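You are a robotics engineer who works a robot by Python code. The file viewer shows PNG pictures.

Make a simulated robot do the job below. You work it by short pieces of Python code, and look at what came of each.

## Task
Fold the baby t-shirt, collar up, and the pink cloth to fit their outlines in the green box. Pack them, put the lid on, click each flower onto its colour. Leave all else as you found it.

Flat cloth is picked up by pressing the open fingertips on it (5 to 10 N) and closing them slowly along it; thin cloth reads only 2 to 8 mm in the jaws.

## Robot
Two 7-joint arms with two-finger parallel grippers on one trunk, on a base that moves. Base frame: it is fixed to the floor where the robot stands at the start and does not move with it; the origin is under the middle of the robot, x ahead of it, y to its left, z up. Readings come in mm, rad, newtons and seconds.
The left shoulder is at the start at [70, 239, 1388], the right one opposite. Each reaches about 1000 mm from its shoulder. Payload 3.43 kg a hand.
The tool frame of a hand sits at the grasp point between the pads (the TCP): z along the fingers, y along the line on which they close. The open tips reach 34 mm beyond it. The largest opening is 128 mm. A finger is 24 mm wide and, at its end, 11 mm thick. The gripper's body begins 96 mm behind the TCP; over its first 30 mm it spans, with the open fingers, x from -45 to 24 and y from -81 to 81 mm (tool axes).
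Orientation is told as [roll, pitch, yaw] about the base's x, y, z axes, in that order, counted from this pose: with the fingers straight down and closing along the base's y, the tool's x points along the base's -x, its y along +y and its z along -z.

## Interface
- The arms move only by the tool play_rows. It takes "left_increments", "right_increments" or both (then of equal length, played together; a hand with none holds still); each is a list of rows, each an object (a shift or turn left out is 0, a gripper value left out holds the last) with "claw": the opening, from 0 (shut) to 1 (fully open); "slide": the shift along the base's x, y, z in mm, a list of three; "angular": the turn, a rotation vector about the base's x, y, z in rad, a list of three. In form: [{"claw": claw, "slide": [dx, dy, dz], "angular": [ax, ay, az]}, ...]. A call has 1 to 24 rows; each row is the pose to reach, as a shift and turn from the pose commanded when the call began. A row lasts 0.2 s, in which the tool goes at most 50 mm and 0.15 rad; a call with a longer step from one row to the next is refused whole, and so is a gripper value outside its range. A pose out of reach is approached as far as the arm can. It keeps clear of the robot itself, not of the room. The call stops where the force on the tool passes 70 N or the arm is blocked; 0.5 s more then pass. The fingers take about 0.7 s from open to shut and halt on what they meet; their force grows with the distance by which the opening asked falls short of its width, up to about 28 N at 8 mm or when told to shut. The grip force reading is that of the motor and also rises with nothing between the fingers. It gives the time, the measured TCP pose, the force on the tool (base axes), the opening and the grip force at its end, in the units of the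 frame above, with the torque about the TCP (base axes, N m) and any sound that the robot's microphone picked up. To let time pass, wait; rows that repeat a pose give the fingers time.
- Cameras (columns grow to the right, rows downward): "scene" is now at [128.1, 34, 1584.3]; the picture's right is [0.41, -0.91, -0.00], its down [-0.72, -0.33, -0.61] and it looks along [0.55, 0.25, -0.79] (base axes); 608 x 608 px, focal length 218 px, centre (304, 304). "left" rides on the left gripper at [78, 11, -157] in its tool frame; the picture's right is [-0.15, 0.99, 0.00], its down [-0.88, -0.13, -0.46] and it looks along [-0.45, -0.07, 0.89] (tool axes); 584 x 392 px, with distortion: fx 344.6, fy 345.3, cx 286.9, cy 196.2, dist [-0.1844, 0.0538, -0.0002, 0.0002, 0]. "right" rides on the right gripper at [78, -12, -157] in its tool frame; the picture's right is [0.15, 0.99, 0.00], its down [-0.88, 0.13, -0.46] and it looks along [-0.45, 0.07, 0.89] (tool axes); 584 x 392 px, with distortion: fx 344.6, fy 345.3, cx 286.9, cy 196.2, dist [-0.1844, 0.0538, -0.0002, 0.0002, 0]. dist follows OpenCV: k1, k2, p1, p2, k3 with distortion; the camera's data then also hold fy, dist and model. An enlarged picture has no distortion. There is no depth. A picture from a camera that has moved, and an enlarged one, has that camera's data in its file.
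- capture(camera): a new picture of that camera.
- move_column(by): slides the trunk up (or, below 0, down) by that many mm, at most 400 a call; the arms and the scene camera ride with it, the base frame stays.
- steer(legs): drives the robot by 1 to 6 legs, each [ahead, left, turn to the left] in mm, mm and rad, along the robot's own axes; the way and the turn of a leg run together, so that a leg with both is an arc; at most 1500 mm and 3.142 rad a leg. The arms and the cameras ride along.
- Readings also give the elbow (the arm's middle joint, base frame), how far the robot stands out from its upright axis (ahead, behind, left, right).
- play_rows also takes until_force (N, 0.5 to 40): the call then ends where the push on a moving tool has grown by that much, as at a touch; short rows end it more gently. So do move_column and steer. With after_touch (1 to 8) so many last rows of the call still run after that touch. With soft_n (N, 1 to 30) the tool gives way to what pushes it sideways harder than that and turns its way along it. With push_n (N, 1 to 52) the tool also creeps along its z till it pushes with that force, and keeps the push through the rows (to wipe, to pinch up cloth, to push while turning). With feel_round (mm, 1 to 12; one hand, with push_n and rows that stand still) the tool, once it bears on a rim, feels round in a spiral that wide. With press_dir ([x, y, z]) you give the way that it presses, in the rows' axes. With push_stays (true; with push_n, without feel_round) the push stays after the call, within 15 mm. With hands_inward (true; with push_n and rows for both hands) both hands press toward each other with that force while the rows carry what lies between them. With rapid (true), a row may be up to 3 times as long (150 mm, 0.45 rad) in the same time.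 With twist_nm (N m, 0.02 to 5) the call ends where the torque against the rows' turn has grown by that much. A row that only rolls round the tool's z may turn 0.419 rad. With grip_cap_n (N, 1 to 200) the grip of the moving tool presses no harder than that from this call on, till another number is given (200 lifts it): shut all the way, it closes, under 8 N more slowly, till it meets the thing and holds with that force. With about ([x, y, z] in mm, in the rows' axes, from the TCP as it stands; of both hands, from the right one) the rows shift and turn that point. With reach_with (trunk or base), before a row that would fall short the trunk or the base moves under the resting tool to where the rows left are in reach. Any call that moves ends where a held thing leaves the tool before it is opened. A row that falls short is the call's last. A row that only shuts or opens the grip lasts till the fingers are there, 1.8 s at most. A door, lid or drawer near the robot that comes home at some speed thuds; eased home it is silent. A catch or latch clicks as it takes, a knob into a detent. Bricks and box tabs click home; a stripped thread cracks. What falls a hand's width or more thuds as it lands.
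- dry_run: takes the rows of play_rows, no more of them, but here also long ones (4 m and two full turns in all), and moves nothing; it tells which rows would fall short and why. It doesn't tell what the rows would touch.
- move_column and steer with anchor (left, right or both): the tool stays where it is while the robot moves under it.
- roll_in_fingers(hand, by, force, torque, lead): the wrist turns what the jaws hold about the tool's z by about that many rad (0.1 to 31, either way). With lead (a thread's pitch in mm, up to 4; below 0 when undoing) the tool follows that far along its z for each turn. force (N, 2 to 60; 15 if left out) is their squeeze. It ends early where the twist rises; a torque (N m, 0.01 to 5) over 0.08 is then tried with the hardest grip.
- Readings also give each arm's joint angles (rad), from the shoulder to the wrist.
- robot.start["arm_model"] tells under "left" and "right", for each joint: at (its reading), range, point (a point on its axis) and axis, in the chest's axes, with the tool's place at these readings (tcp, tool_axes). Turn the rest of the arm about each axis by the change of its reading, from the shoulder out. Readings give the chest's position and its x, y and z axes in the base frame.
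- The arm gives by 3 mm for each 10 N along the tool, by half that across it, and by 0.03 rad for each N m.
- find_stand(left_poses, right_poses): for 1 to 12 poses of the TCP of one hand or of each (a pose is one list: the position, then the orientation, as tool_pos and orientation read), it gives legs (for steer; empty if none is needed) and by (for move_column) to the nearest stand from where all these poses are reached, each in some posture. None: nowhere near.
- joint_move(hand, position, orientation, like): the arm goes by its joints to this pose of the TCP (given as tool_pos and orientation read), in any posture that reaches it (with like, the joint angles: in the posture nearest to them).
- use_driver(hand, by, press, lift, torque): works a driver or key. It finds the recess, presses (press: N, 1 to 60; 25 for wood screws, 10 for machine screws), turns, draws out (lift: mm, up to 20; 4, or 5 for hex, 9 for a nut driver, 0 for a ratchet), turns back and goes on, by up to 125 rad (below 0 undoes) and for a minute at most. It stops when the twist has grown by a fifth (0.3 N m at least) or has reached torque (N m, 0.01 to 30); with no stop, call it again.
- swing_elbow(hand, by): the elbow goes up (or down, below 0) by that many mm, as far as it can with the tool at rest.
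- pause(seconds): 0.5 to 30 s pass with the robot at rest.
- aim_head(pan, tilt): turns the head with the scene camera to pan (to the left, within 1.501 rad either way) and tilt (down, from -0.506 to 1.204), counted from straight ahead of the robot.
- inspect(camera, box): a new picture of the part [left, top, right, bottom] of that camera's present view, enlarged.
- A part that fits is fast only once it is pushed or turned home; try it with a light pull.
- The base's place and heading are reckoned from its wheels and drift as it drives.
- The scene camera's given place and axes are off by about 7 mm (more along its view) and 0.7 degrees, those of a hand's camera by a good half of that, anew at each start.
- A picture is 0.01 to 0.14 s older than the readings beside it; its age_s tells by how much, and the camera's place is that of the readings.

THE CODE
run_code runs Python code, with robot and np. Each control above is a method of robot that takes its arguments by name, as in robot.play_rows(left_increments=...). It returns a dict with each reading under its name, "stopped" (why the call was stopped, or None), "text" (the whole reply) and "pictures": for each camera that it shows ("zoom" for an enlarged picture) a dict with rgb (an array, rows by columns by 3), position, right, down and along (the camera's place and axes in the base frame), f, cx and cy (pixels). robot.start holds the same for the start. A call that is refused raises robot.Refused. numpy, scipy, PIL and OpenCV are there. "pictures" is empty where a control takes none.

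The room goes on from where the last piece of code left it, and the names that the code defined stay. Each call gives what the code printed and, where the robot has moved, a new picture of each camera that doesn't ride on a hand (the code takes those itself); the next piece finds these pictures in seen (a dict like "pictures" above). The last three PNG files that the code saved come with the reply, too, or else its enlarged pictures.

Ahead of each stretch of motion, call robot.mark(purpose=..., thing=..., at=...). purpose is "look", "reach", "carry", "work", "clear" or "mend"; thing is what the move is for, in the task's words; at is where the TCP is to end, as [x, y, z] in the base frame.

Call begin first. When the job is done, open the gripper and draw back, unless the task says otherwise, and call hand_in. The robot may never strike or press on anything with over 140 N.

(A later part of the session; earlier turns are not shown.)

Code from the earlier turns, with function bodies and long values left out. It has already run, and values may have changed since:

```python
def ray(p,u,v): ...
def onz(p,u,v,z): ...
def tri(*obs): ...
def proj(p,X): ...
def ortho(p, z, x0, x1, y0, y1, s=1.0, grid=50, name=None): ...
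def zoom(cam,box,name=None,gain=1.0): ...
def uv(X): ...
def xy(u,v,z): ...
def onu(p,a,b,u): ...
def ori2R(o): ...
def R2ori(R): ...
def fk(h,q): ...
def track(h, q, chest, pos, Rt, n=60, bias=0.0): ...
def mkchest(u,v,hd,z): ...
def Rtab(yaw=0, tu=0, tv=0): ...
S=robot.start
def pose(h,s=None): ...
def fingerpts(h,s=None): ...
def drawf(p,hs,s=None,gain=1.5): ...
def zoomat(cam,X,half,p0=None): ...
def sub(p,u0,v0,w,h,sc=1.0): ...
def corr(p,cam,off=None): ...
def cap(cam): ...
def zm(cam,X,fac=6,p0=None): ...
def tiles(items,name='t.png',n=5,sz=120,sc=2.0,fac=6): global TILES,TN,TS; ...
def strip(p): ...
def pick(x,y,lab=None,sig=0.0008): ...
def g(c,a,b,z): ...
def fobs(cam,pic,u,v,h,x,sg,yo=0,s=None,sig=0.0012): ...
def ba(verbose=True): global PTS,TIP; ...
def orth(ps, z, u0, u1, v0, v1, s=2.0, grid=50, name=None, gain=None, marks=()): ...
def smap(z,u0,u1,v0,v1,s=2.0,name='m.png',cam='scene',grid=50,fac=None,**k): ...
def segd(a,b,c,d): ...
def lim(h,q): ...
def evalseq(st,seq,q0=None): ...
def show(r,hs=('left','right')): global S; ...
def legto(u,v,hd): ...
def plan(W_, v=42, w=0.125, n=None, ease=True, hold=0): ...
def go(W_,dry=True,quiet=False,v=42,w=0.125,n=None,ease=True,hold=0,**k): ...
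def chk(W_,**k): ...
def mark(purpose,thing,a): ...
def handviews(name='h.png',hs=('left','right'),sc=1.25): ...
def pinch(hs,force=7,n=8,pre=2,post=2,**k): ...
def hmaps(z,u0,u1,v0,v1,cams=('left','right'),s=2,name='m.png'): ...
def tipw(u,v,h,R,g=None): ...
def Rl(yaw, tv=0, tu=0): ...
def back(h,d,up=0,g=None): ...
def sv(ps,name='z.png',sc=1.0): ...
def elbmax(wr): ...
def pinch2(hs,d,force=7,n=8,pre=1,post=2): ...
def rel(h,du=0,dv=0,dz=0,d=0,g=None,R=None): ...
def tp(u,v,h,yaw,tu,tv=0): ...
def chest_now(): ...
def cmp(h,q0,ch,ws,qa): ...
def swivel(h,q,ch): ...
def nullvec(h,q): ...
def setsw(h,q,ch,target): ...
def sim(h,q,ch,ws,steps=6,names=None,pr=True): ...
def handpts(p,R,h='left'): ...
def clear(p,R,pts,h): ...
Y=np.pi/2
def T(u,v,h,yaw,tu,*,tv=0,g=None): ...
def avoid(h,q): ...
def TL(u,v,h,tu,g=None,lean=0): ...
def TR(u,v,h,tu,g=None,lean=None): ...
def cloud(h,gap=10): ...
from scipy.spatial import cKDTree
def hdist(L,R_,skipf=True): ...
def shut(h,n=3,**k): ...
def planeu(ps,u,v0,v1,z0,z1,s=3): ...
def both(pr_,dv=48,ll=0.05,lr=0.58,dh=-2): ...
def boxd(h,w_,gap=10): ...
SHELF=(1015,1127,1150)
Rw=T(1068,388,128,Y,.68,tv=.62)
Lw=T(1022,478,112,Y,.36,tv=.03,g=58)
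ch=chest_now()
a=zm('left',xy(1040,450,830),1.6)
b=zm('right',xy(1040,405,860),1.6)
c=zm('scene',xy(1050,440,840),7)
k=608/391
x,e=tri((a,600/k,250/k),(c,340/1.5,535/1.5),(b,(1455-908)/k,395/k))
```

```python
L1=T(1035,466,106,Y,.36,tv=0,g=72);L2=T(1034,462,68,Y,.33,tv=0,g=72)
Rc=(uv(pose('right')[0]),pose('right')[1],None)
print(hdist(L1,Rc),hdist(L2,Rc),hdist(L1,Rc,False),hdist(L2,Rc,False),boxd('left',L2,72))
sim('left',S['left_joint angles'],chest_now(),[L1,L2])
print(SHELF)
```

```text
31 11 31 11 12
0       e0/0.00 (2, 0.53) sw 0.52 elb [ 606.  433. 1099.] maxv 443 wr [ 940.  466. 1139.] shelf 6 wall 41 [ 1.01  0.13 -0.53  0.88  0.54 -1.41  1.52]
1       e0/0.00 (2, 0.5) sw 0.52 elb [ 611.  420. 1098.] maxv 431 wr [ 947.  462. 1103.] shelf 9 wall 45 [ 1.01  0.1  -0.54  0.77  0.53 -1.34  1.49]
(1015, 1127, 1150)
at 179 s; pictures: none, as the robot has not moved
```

```python
for tv in (0,-.05,-.08):
  for tu in (.3,.34,.4):
    L2=T(1034,463,68,Y,tu,tv=tv,g=72)
    print(tv,tu,hdist(L2,Rc),boxd('left',L2,72),end=' ');sim('left',S['left_joint angles'],chest_now(),[L2])
L2=T(1034,463,68,Y,.34,tv=-.05,g=72)
A=cloud('left');B=cloud('right');A=A[A[:,2]<-60];B=B[B[:,2]<-60]
Aw=xy(*L2[0])+A@L2[1].T;Bw=xy(*Rc[0])+B@Rc[1].T
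d,i=cKDTree(Aw).query(Bw);j=d.argmin();print(A[i[j]],B[j],uv(Aw[i[j]]),uv(Bw[j]))
```

```text
0 0.3 11 12 0       e0/0.00 (2, 0.48) sw 0.52 elb [ 619.  416. 1109.] maxv 441 wr [ 954.  463. 1106.] shelf 2 wall 44 [ 1.04  0.08 -0.55  0.7   0.53 -1.35  1.48]
0 0.34 13 12 0       e0/0.00 (2, 0.5) sw 0.52 elb [ 608.  422. 1095.] maxv 442 wr [ 944.  463. 1103.] shelf 13 wall 44 [ 1.    0.1  -0.54  0.78  0.53 -1.34  1.49]
0 0.4 13 9 0       e0/0.00 (2, 0.53) sw 0.52 elb [ 593.  429. 1077.] maxv 443 wr [ 929.  463. 1097.] shelf 18 wall 44 [ 0.95  0.13 -0.53  0.88  0.52 -1.31  1.51]
-0.05 0.3 21 12 0       e0/0.00 (2, 0.48) sw 0.51 elb [ 621.  419. 1115.] maxv 441 wr [ 954.  476. 1106.] shelf 2 wall 31 [ 1.05  0.08 -0.52  0.66  0.58 -1.34  1.43]
-0.05 0.34 22 11 0       e0/0.00 (2, 0.51) sw 0.51 elb [ 610.  425. 1100.] maxv 442 wr [ 944.  476. 1102.] shelf 13 wall 31 [ 1.01  0.1  -0.52  0.75  0.58 -1.33  1.45]
-0.05 0.4 23 9 0       e0/0.00 (2, 0.53) sw 0.50 elb [ 594.  431. 1081.] maxv 443 wr [ 929.  476. 1096.] shelf 18 wall 31 [ 0.96  0.13 -0.51  0.85  0.57 -1.31  1.47]
-0.08 0.3 26 12 0       e0/0.00 (2, 0.48) sw 0.50 elb [ 623.  420. 1119.] maxv 442 wr [ 955.  485. 1105.] shelf 2 wall 22 [ 1.06  0.08 -0.51  0.63  0.6  -1.33  1.4 ]
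-0.08 0.34 27 11 0       e0/0.00 (2, 0.51) sw 0.50 elb [ 611.  426. 1103.] maxv 442 wr [ 944.  485. 1102.] shelf 13 wall 22 [ 1.02  0.11 -0.5   0.72  0.6  -1.33  1.42]
-0.08 0.4 29 9 0       e0/0.00 (2, 0.53) sw 0.49 elb [ 595.  433. 1083.] maxv 443 wr [ 929.  485. 1096.] shelf 18 wall 22 [ 0.96  0.13 -0.49  0.83  0.6  -1.31  1.44]
[ 102.   -9. -138.] [-45.    -7.36 -96.  ] [ 983.5   369.72 1017.76] [ 990.93  349.73 1015.  ]
at 179 s; pictures: none, as the robot has not moved
```

```python
L1=T(1035,467,104,Y,.37,tv=-.02,g=72);L2=T(1035,463,68,Y,.35,tv=-.04,g=72)
mark('mend','baby t-shirt',L2[0])
go({'left':[L1,L2]},v=22)
a=zm('left',xy(1040,450,860),1.8);b=zm('right',xy(1040,430,860),1.8);c=zm('scene',xy(1040,440,850),7)
sv([a,b],'z.png',1.0);sv([c],'z2.png',1.5)
```

```text
4 rows
t 180.3 stopped: None | base [286.6, 46.5, 0.494] chest z 1303.6
  left [1022.8  463.9  880. ] z-axis [ 0.34 -0.04 -0.94] x-axis [-0.01 -1.    0.03] F [-0.2  0.  -1.4] gap 71.8 gf 0.0 elb [ 601.  426. 1091.] q [ 0.98  0.12 -0.52  0.82  0.55 -1.35  1.48]
  > left joints allow a turn about the tool's z of: [4.712, -1.92]
at 180 s; pictures: scene, z.png, z2.png
```

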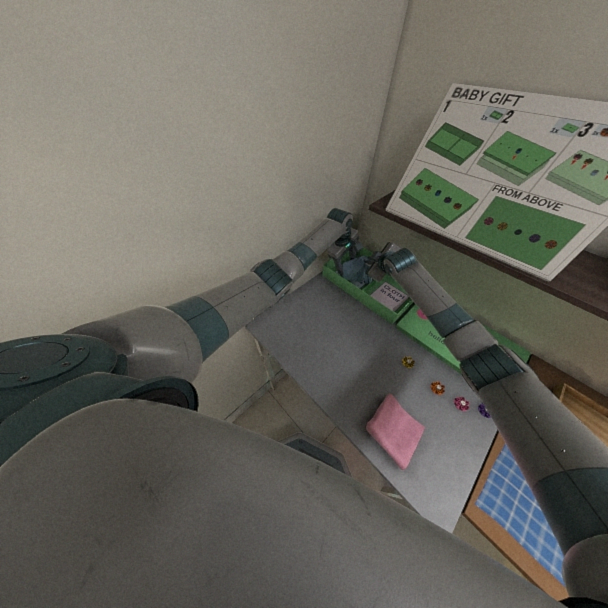

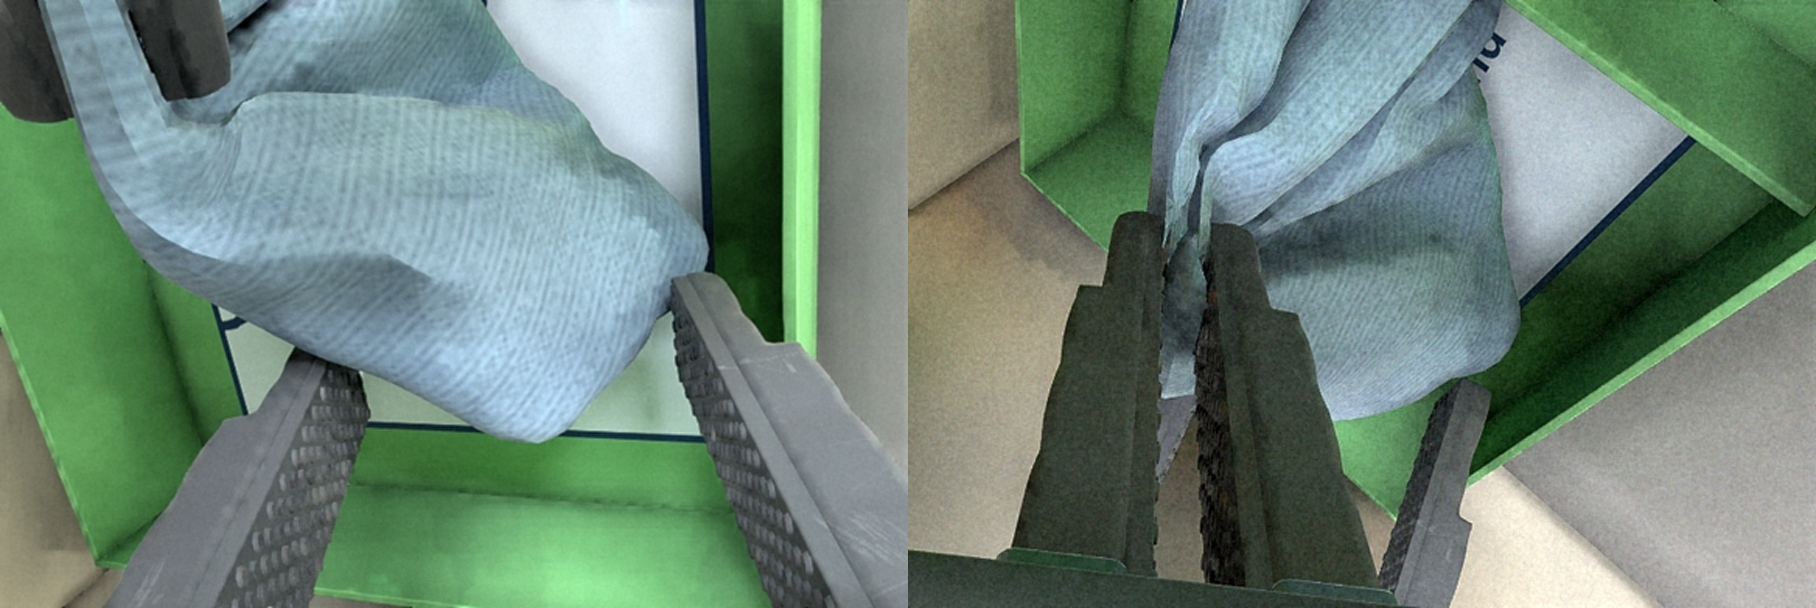

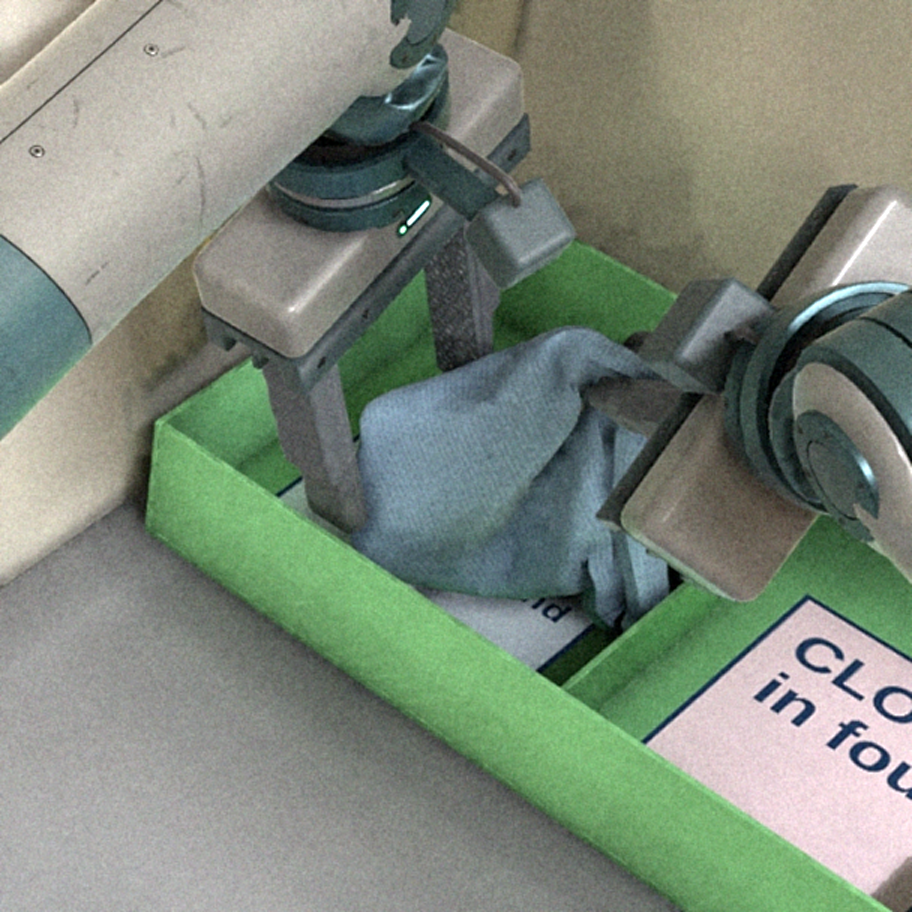

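```python
shut('left',n=4)
Wm={'left':[T(1052,478,125,Y,.68,tv=0),T(1058,486,165,Y,.95,tv=.03),T(1062,488,196,Y,1.15,tv=.05)],
    'right':[T(1062,388,138,Y,.76,tv=.62),T(1060,390,168,Y,.96,tv=.6),T(1062,391,198,Y,1.15,tv=.58)]}
print([hdist(l,r) for l,r in zip(Wm['left'],Wm['right'])])
ch=chest_now()
for h in Wm: sim(h,S[h+'_joint angles'],ch,Wm[h])
chk(Wm,v=30,w=.1)
a=zm('left',xy(1040,450,860),1.8);b=zm('right',xy(1040,430,860),1.8)
sv([a,b],'z.png',1.0)
```

```text
t 187.5 stopped: None | base [286.6, 46.5, 0.494] chest z 1303.6
  left [1023.5  464.7  879.4] z-axis [ 0.34 -0.04 -0.94] x-axis [-0.01 -1.    0.04] F [ 1.2 -0.2 -0.9] gap 8.4 gf 5.9 elb [ 603.  426. 1093.] q [ 0.99  0.11 -0.51  0.8   0.56 -1.35  1.47]
  > left joints allow a turn about the tool's z of: [4.712, -1.92]
[43, 41, 35]
0       e0/0.00 (2, 0.61) sw 0.49 elb [ 553.  451. 1043.] maxv 451 wr [ 882.  478. 1115.] shelf 26 wall 29 [ 0.84  0.21 -0.46  1.16  0.52 -1.19  1.54]
1       e0/0.00 (2, 0.65) sw 0.47 elb [ 514.  455. 1009.] maxv 456 wr [ 839.  478. 1102.] shelf 33 wall 27 [ 0.72  0.25 -0.41  1.34  0.46 -0.98  1.57]
2       e0/0.00 (2, 0.65) sw 0.44 elb [493. 449. 989.] maxv 455 wr [ 816.  474. 1086.] shelf 42 wall 30 [ 0.65  0.25 -0.36  1.42  0.42 -0.8   1.57]
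0       e0/0.00 (2, 0.52) sw 0.88 elb [ 780.  -80. 1059.] maxv -78 wr [ 911.  231. 1077.] shelf 27 wall 223 [ 0.93  0.12 -1.04  1.22  0.35 -0.86 -0.43]
1       e0/0.00 (2, 0.52) sw 0.87 elb [ 771.  -82. 1047.] maxv -81 wr [ 877.  238. 1076.] shelf 32 wall 218 [ 0.89  0.12 -1.05  1.31  0.08 -0.88 -0.35]
2       e0/0.00 (2, 0.51) sw 0.85 elb [ 764.  -81. 1038.] maxv -81 wr [ 856.  243. 1070.] shelf 37 wall 215 [ 0.87  0.11 -1.07  1.36 -0.16 -0.89 -0.3 ]
10 rows every row is in reach
at 188 s; pictures: scene, z.png
```

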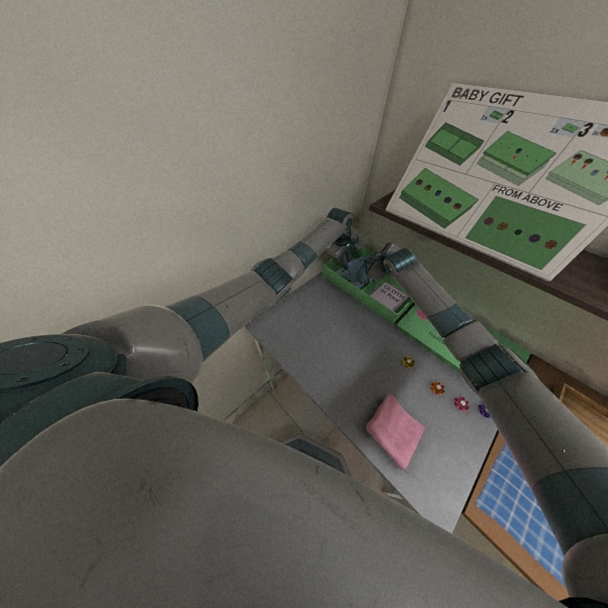

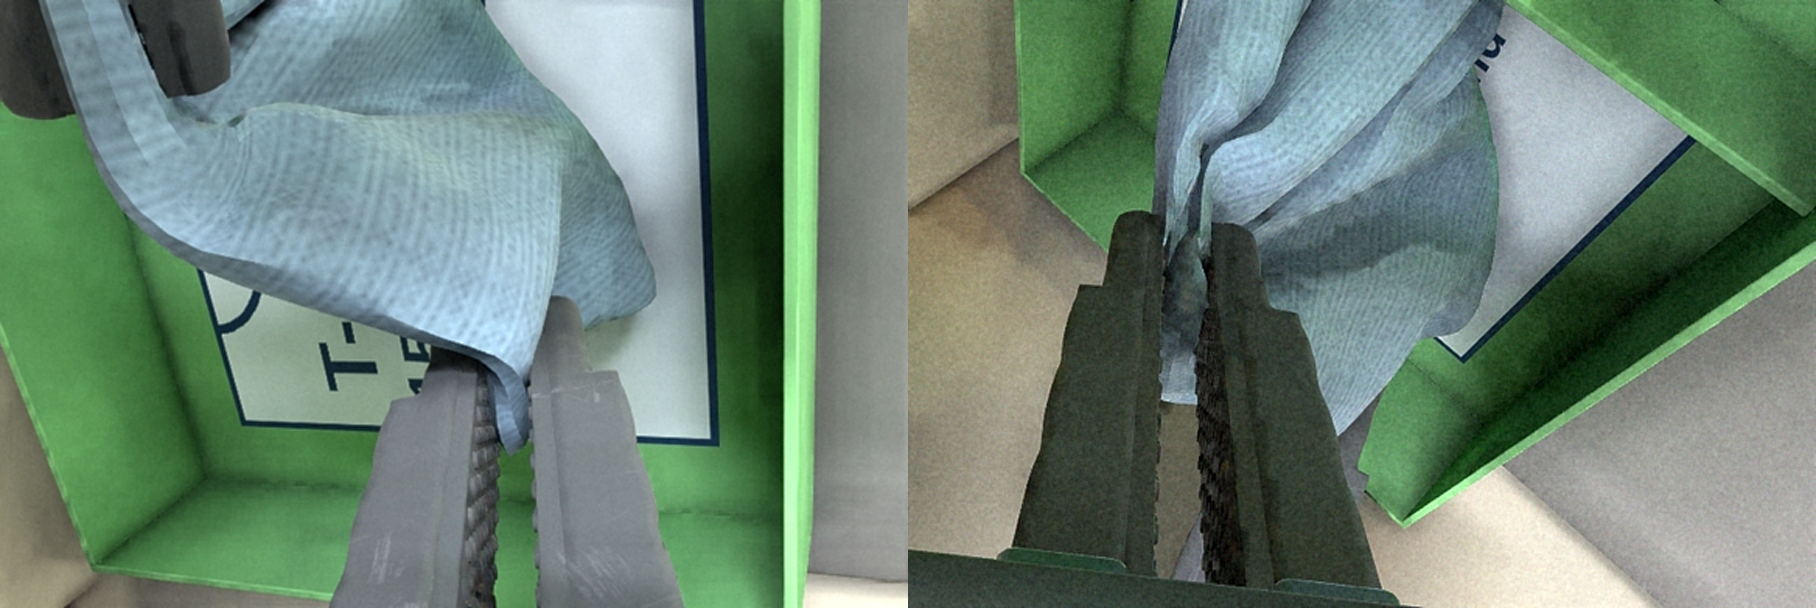

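```python
r=robot.capture(camera='left');print(r['text'])
r=robot.pause(seconds=0.5);show(r)
```

```text
taken
t 188.0 stopped: None | base [286.6, 46.5, 0.494] chest z 1303.6
  left [1023.5  464.7  879.4] z-axis [ 0.34 -0.04 -0.94] x-axis [-0.01 -1.    0.04] F [ 1.1 -0.3 -0.8] gap 8.4 gf 5.8 elb [ 603.  426. 1093.] q [ 0.99  0.11 -0.51  0.8   0.56 -1.35  1.47]
  right [1050.8  368.5  929.1] z-axis [ 0.51  0.58 -0.63] x-axis [ 0.37 -0.82 -0.45] F [-1.3 -0.5 -0.6] gap 9.1 gf 27.8 elb [ 782.  -77. 1068.] q [ 0.95  0.12 -1.03  1.17  0.45 -0.86 -0.47]
at 188 s; pictures: scene
```

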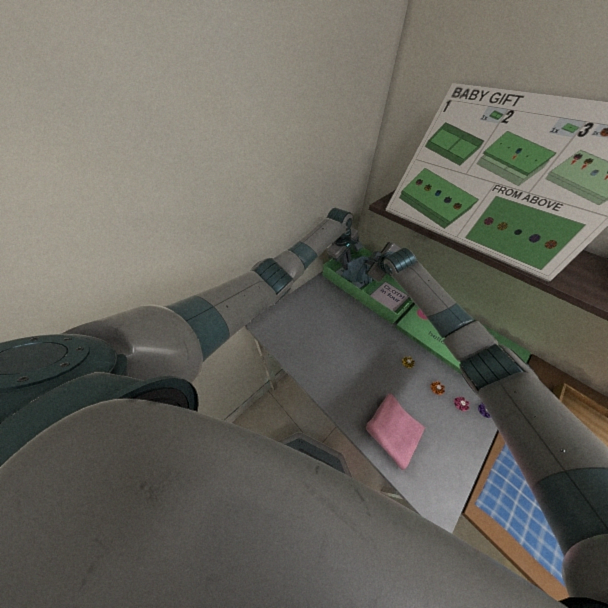

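```python
r=robot.play_rows(left_increments=[{'claw':0.0}],grip_cap_n=200);show(r,('left',))
```

```text
t 188.3 stopped: None | base [286.6, 46.5, 0.494] chest z 1303.6
  left [1023.5  464.7  879.4] z-axis [ 0.34 -0.04 -0.94] x-axis [-0.01 -1.    0.04] F [ 1.2 -0.2 -0.9] gap 8.4 gf 5.6 elb [ 603.  426. 1093.] q [ 0.99  0.11 -0.51  0.8   0.56 -1.35  1.47]
  > left joints allow a turn about the tool's z of: [4.712, -1.92]
at 188 s; pictures: scene
```

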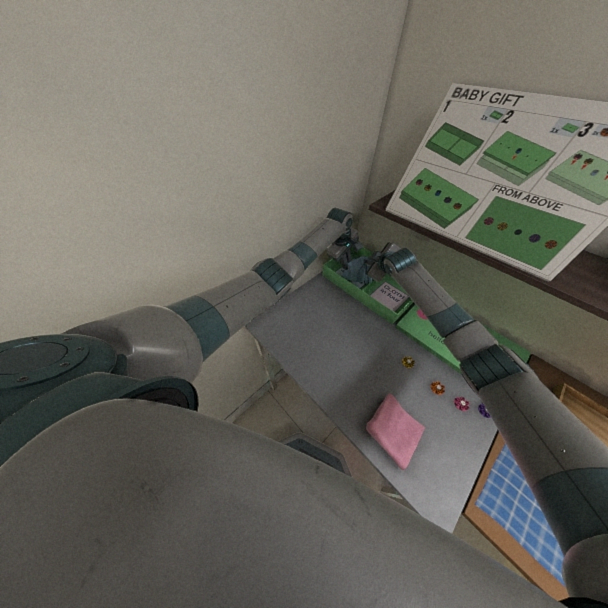

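```python
r=robot.play_rows(left_increments=[{'claw':0.16},{'claw':0.0}]);show(r,('left',))
a=zm('left',xy(1040,450,860),1.8);b=zm('right',xy(1040,430,860),1.8)
sv([a,b],'z.png',1.0)
```

```text
t 190.2 stopped: None | base [286.6, 46.5, 0.494] chest z 1303.6
  left [1023.   464.4  879.7] z-axis [ 0.34 -0.04 -0.94] x-axis [-0.01 -1.    0.03] F [ 0.6 -0.6 -1.5] gap 7.0 gf 16.4 elb [ 601.  426. 1091.] q [ 0.98  0.11 -0.51  0.82  0.55 -1.35  1.48]
  > left joints allow a turn about the tool's z of: [4.712, -1.92]
at 190 s; pictures: scene, z.png
```

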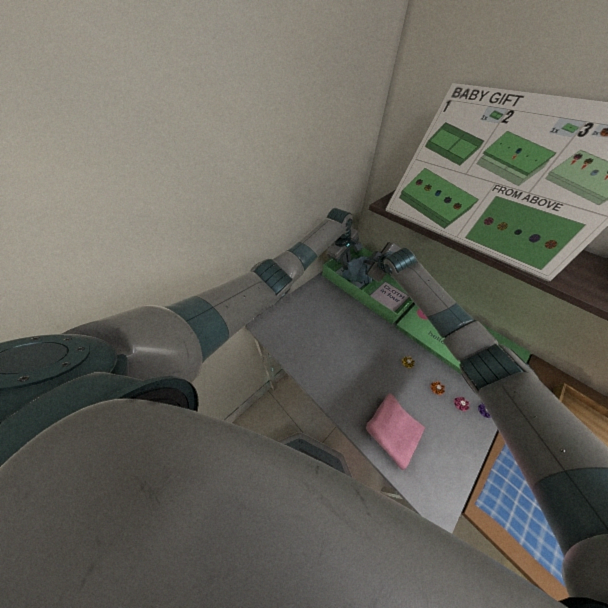

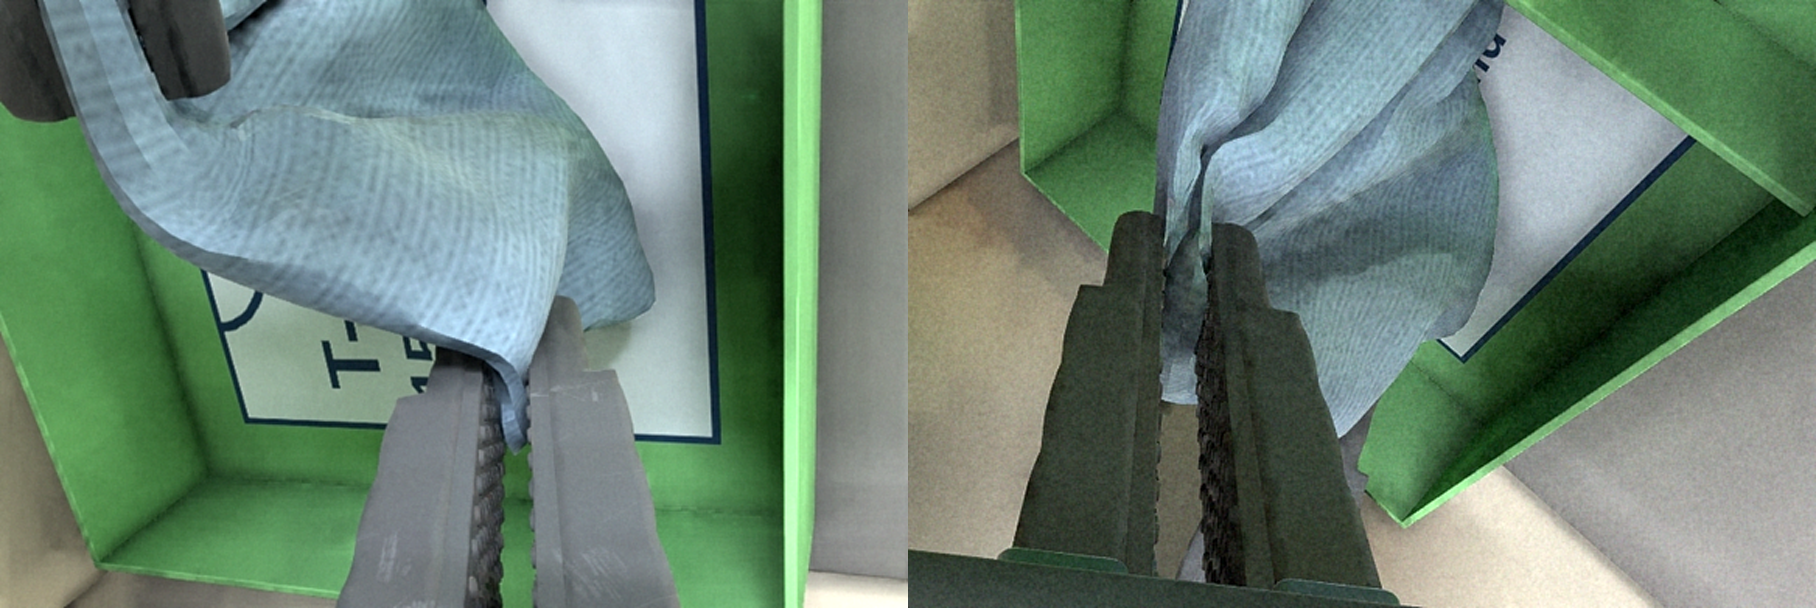

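```python
mark('mend','baby t-shirt',Wm['right'][-1][0])
go(Wm,v=30,w=.1)
a=zm('left',xy(1060,440,900),1.2);b=zm('right',xy(1060,440,900),1.2);c=zm('scene',xy(1060,440,890),6)
sv([a,b],'z.png',1.0);sv([c],'z2.png',1.5)
```

```text
10 rows
t 193.0 stopped: None | base [286.6, 46.5, 0.494] chest z 1302.1
  left [1030.7  486.2  989.8] z-axis [ 0.91  0.05 -0.41] x-axis [ 0.05 -1.   -0.02] F [ 0.6 -0.8 -4.7] gap 7.0 gf 16.6 elb [489. 451. 988.] q [ 0.65  0.25 -0.37  1.44  0.41 -0.81  1.59]
  right [1036.   372.1  990.3] z-axis [ 0.76  0.55 -0.34] x-axis [ 0.5  -0.83 -0.22] F [ 0.1  1.1 -0.5] gap 9.1 gf 28.2 elb [ 765.  -85. 1040.] q [ 0.87  0.12 -1.07  1.38 -0.15 -0.9  -0.3 ]
  > left joints allow a turn about the tool's z of: [6.283, -1.92]
  > right joints allow a turn about the tool's z of: [1.571, -4.014]
at 194 s; pictures: scene, z.png, z2.png
```

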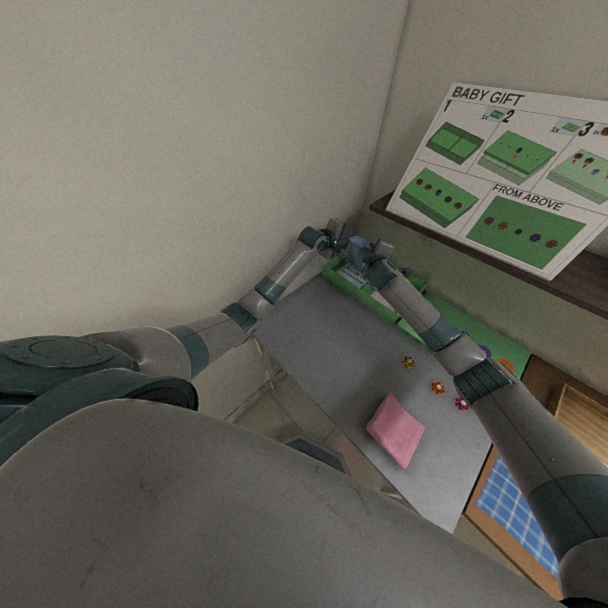

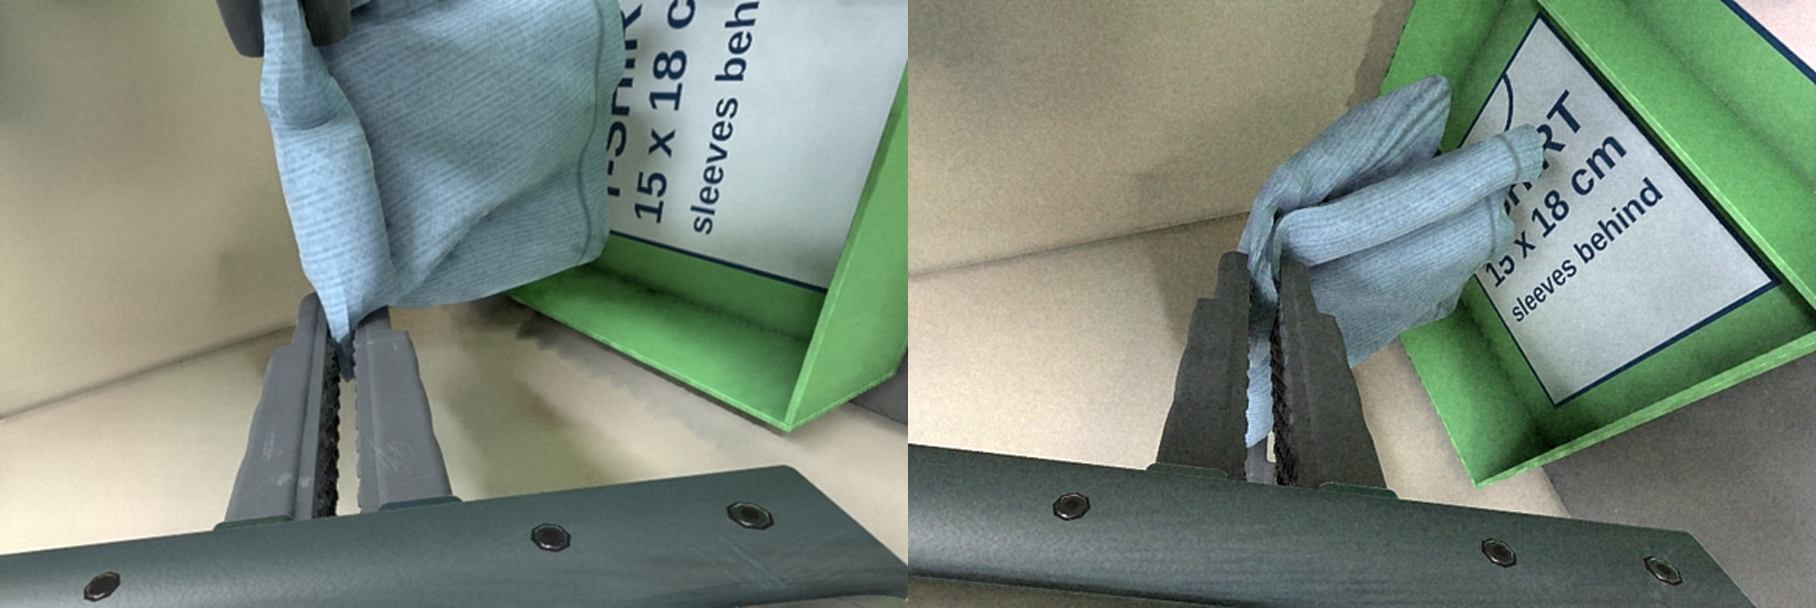

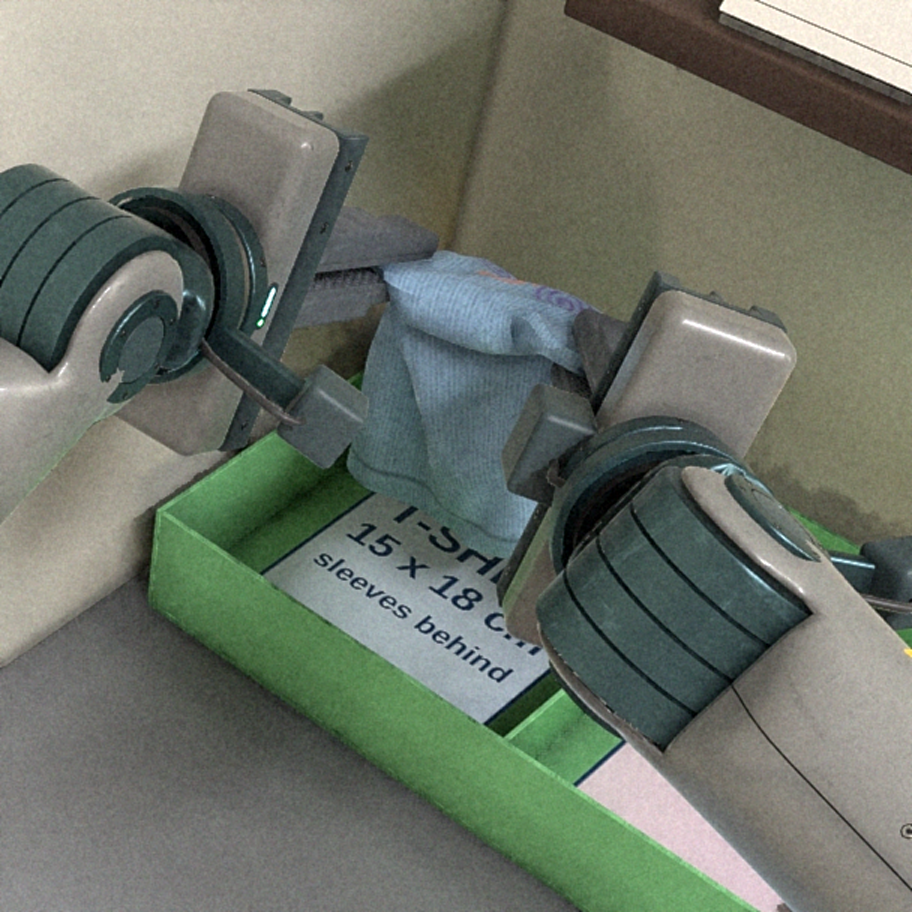

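```python
k=608/391
x,e=tri((a,603/k,258/k),(c,350/1.5,470/1.5),(b,(1455-908)/k,308/k));print('left hem',uv(x).round(),e)
x,e=tri((a,603/k,258/k),(c,350/1.5,470/1.5));print('left hem',uv(x).round(),e)
x,e=tri((a,275/k,115/k),(c,535/1.5,340/1.5));print('kink',uv(x).round(),e)
x,e=tri((a,345/k,378/k),(c,385/1.5,267/1.5));print('lcorner',uv(x).round(),e)
pl=cap('left');pr=cap('right');sv([pl,pr],'z.png',1.0)
for nm,(p,q) in dict(rhem=(1543,140),rsh=(1445,82)).items():
    print(nm,[uv(onz(b,(p-908)/k,q/k,z)).round() for z in (820,835,850,865)])
print([uv(onz(b,(p-908)/k,q/k,782)).round() for p,q in [(1537,15),(1775,287),(1556,404)]])
print([uv(onz(c,p/1.5,q/1.5,782)).round() for p,q in [(263,574),(486,724)]])
```

```text
left hem [1083.  510.  822.] [3.1, 2.5, 5.6]
left hem [1091.  514.  817.] [0.1, 0.1]
kink [1036.  409.  992.] [6.1, 6.1]
lcorner [1016.  477.  998.] [5.2, 5.2]
rhem [array([1101.,  385.,  820.]), array([1091.,  374.,  835.]), array([1081.,  362.,  850.]), array([1072.,  351.,  865.])]
rsh [array([1176.,  410.,  820.]), array([1161.,  397.,  835.]), array([1146.,  384.,  850.]), array([1132.,  371.,  865.])]
[array([1174.,  372.,  782.]), array([998., 376., 782.]), array([1003.,  517.,  782.])]
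[array([1030.,  516.,  782.]), array([1028.,  371.,  782.])]
at 194 s; pictures: z.png
```

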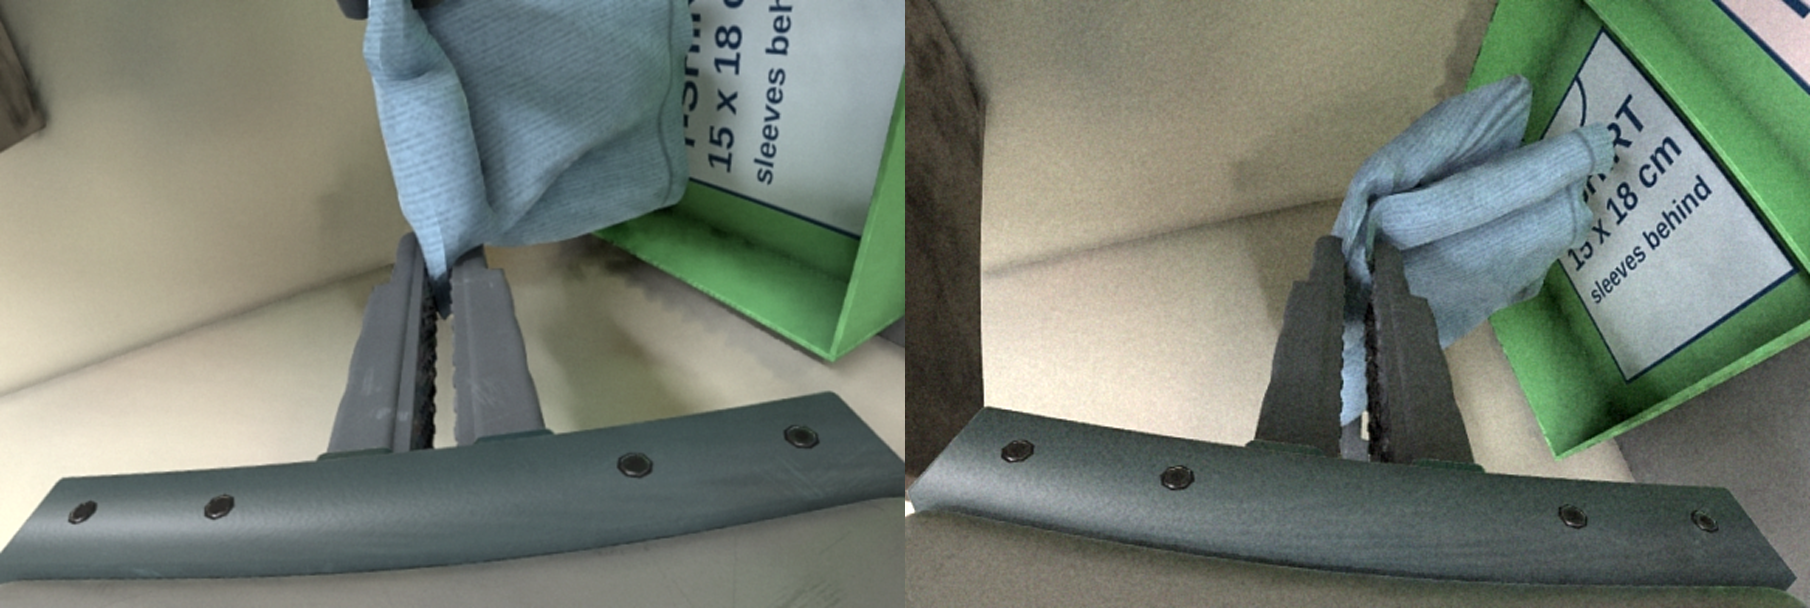

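```python
Wm=both([(1120,437.5,176,1.2),(1170,437.5,160,1.2)],dv=52)
print([hdist(l,r) for l,r in zip(Wm['left'],Wm['right'])])
ch=chest_now()
W2=both([(1166,437.5,136,1.08),(1130,437.5,104,.85),(1089,437.5,68,.6),(1052,437.5,38,.42),(1032,437.5,24,.33)],dv=52)
for h in Wm: sim(h,S[h+'_joint angles'],ch,Wm[h]+W2[h])
print([hdist(l,r) for l,r in zip(W2['left'],W2['right'])],[boxd('left',l) for l in W2['left']],[boxd('right',l) for l in W2['right']])
mark('mend','baby t-shirt',Wm['right'][-1][0])
go(Wm,v=22,w=.1)
a=zm('left',xy(1150,440,860),1.2);b=zm('right',xy(1150,440,860),1.2);c=zm('scene',xy(1130,440,850),6)
sv([a,b],'z.png',1.0);sv([c],'z2.png',1.5)
```

```text
[41, 41]
0       e0/0.00 (2, 0.58) sw 0.44 elb [ 535.  435. 1014.] maxv 448 wr [ 869.  476. 1052.] shelf 38 wall 28 [ 0.75  0.18 -0.41  1.12  0.47 -0.57  1.5 ]
1       e0/0.00 (2, 0.51) sw 0.48 elb [ 586.  420. 1061.] maxv 432 wr [ 919.  476. 1036.] shelf 41 wall 28 [ 0.91  0.11 -0.49  0.76  0.62 -0.39  1.36]
2       e0/0.00 (2, 0.5) sw 0.49 elb [ 597.  417. 1073.] maxv 420 wr [ 928.  476. 1041.] shelf 47 wall 28 [ 0.94  0.1  -0.5   0.7   0.6  -0.49  1.38]
3       e0/0.00 (2, 0.52) sw 0.52 elb [ 594.  425. 1074.] maxv 425 wr [ 928.  476. 1060.] shelf 48 wall 28 [ 0.94  0.12 -0.53  0.77  0.53 -0.76  1.47]
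4       e0/0.00 (2, 0.52) sw 0.55 elb [ 603.  425. 1088.] maxv 426 wr [ 937.  476. 1069.] shelf 36 wall 28 [ 0.98  0.11 -0.56  0.72  0.53 -0.99  1.48]
5       e0/0.00 (2, 0.5) sw 0.58 elb [ 610.  421. 1097.] maxv 425 wr [ 942.  476. 1062.] shelf 35 wall 28 [ 1.01  0.1  -0.59  0.64  0.54 -1.13  1.47]
6       e0/0.00 (2, 0.49) sw 0.59 elb [ 615.  417. 1102.] maxv 420 wr [ 945.  476. 1057.] shelf 36 wall 28 [ 1.02  0.09 -0.6   0.6   0.54 -1.19  1.46]
0       e0/0.00 (2, 0.49) sw 0.89 elb [ 769.  -70. 1049.] maxv -70 wr [ 910.  238. 1038.] shelf 35 wall 220 [ 0.9   0.09 -1.06  1.13 -0.22 -0.68 -0.25]
1       e0/0.00 (2, 0.43) sw 0.90 elb [ 774.  -41. 1071.] maxv -41 wr [ 960.  238. 1022.] shelf 39 wall 220 [ 0.97  0.03 -1.05  0.85 -0.24 -0.49 -0.22]
2       e0/0.00 (2, 0.43) sw 0.95 elb [ 779.  -38. 1081.] maxv -38 wr [ 967.  238. 1022.] shelf 47 wall 220 [ 0.99  0.03 -1.1   0.81 -0.02 -0.49 -0.3 ]
3       e0/0.00 (2, 0.46) sw 1.01 elb [ 786.  -47. 1085.] maxv -40 wr [ 960.  238. 1033.] shelf 47 wall 220 [ 1.01  0.06 -1.15  0.88  0.33 -0.6  -0.41]
4       e0/0.00 (2, 0.46) sw 1.01 elb [ 787.  -47. 1086.] maxv -47 wr [ 962.  238. 1034.] shelf 45 wall 220 [ 1.01  0.06 -1.15  0.88  0.64 -0.7  -0.52]
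5       e0/0.00 (2, 0.45) sw 0.98 elb [ 781.  -44. 1080.] maxv -44 wr [ 960.  238. 1024.] shelf 46 wall 220 [ 1.    0.05 -1.13  0.86  0.82 -0.77 -0.59]
6       e0/0.00 (2, 0.44) sw 0.96 elb [ 778.  -42. 1076.] maxv -42 wr [ 959.  238. 1018.] shelf 56 wall 220 [ 0.98  0.04 -1.11  0.84  0.9  -0.8  -0.61]
[40, 40, 40, 40, 40] [57, 41, 37, 37, 25] [55, 50, 30, 14, 9]
7 rows
t 196.3 stopped: None | base [286.6, 46.5, 0.494] chest z 1302.4
  left [1138.7  488.2  949.9] z-axis [ 0.93  0.05 -0.36] x-axis [ 0.05 -1.   -0.02] F [ 0.3 -0.4 -5. ] gap 7.0 gf 15.8 elb [ 580.  420. 1056.] q [ 0.89  0.12 -0.48  0.81  0.58 -0.41  1.4 ]
  right [1143.5  366.9  949.2] z-axis [ 0.78  0.55 -0.3 ] x-axis [ 0.52 -0.83 -0.2 ] F [-0.4  1.5  0.5] gap 8.8 gf 28.3 elb [ 773.  -47. 1068.] q [ 0.95  0.04 -1.04  0.89 -0.24 -0.5  -0.24]
  > left joints allow a turn about the tool's z of: [6.283, -2.793]
  > right joints allow a turn about the tool's z of: [2.094, -4.189]
at 196 s; pictures: scene, z.png, z2.png
```

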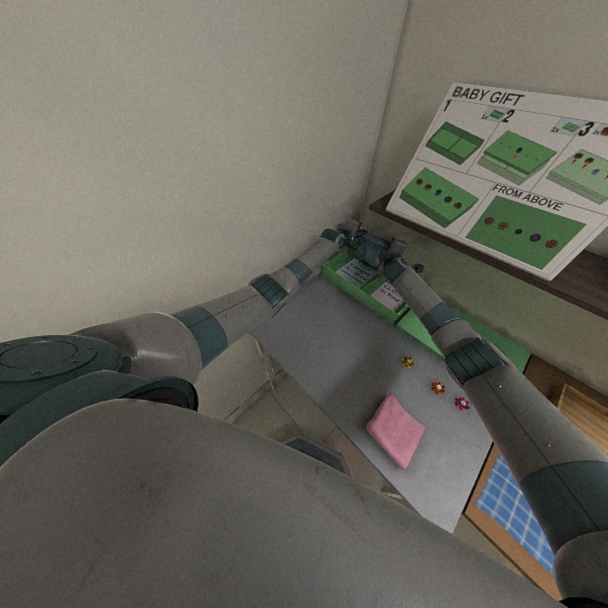

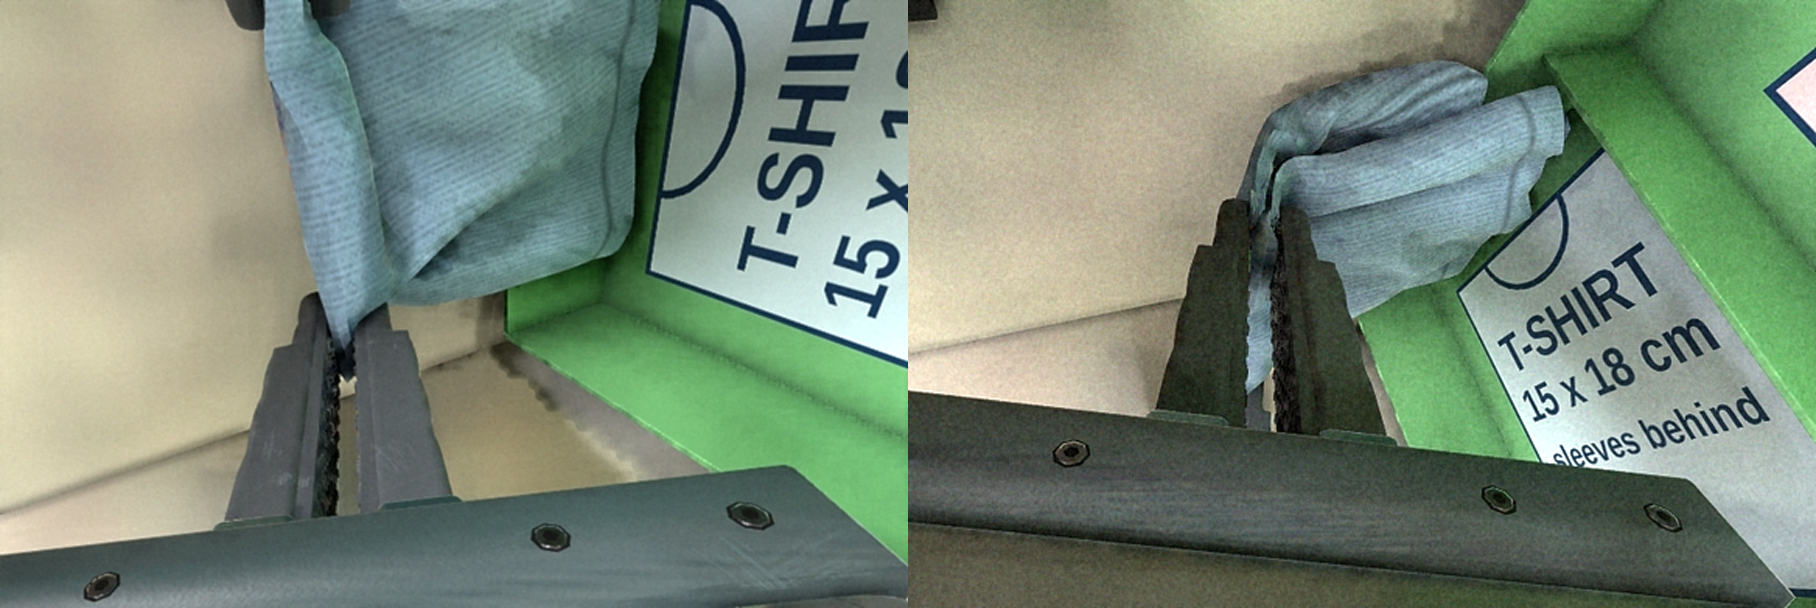

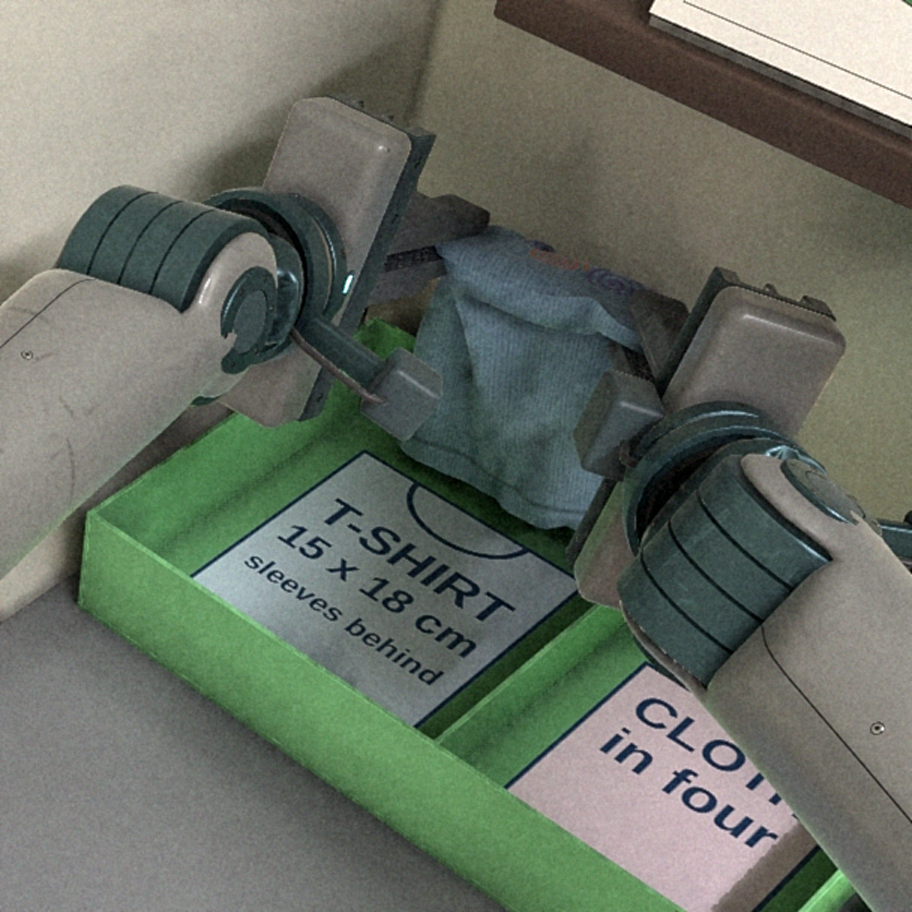

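```python
W2=both([(1163,438.5,136,1.08),(1128,439,104,.85),(1088,440,68,.6),(1052,440.5,39,.42),(1034,440.5,26,.33)],dv=52)
mark('mend','baby t-shirt',W2['right'][-1][0])
go(W2,v=22,w=.09)
a=zm('left',xy(1080,440,800),1.2);b=zm('right',xy(1080,440,800),1.2);c=zm('scene',xy(1090,440,810),7)
sv([a,b],'z.png',1.0);sv([c],'z2.png',1.5)
_=hmaps(798,960,1210,330,560,cams=('scene','left','right'),s=2.4)
```

```text
11 rows
t 200.2 stopped: None | base [286.6, 46.6, 0.494] chest z 1302.2
  left [1022.2  490.2  835.7] z-axis [ 0.32  0.05 -0.94] x-axis [ 0.02 -1.   -0.05] F [ 0.8 -1.1  0. ] gap 7.0 gf 16.0 elb [ 610.  422. 1099.] q [ 1.01  0.1  -0.61  0.64  0.55 -1.21  1.47]
  right [1025.2  370.1  834. ] z-axis [ 0.27  0.54 -0.79] x-axis [ 0.17 -0.84 -0.51] F [-0.6 -0.5  2.1] gap 8.8 gf 28.2 elb [ 776.  -42. 1077.] q [ 0.98  0.04 -1.1   0.86  0.87 -0.83 -0.6 ]
  > left joints allow a turn about the tool's z of: [4.538, -1.745]
  > right joints allow a turn about the tool's z of: [4.014, -2.618]
at 200 s; pictures: scene, z.png, z2.png, m.png
```

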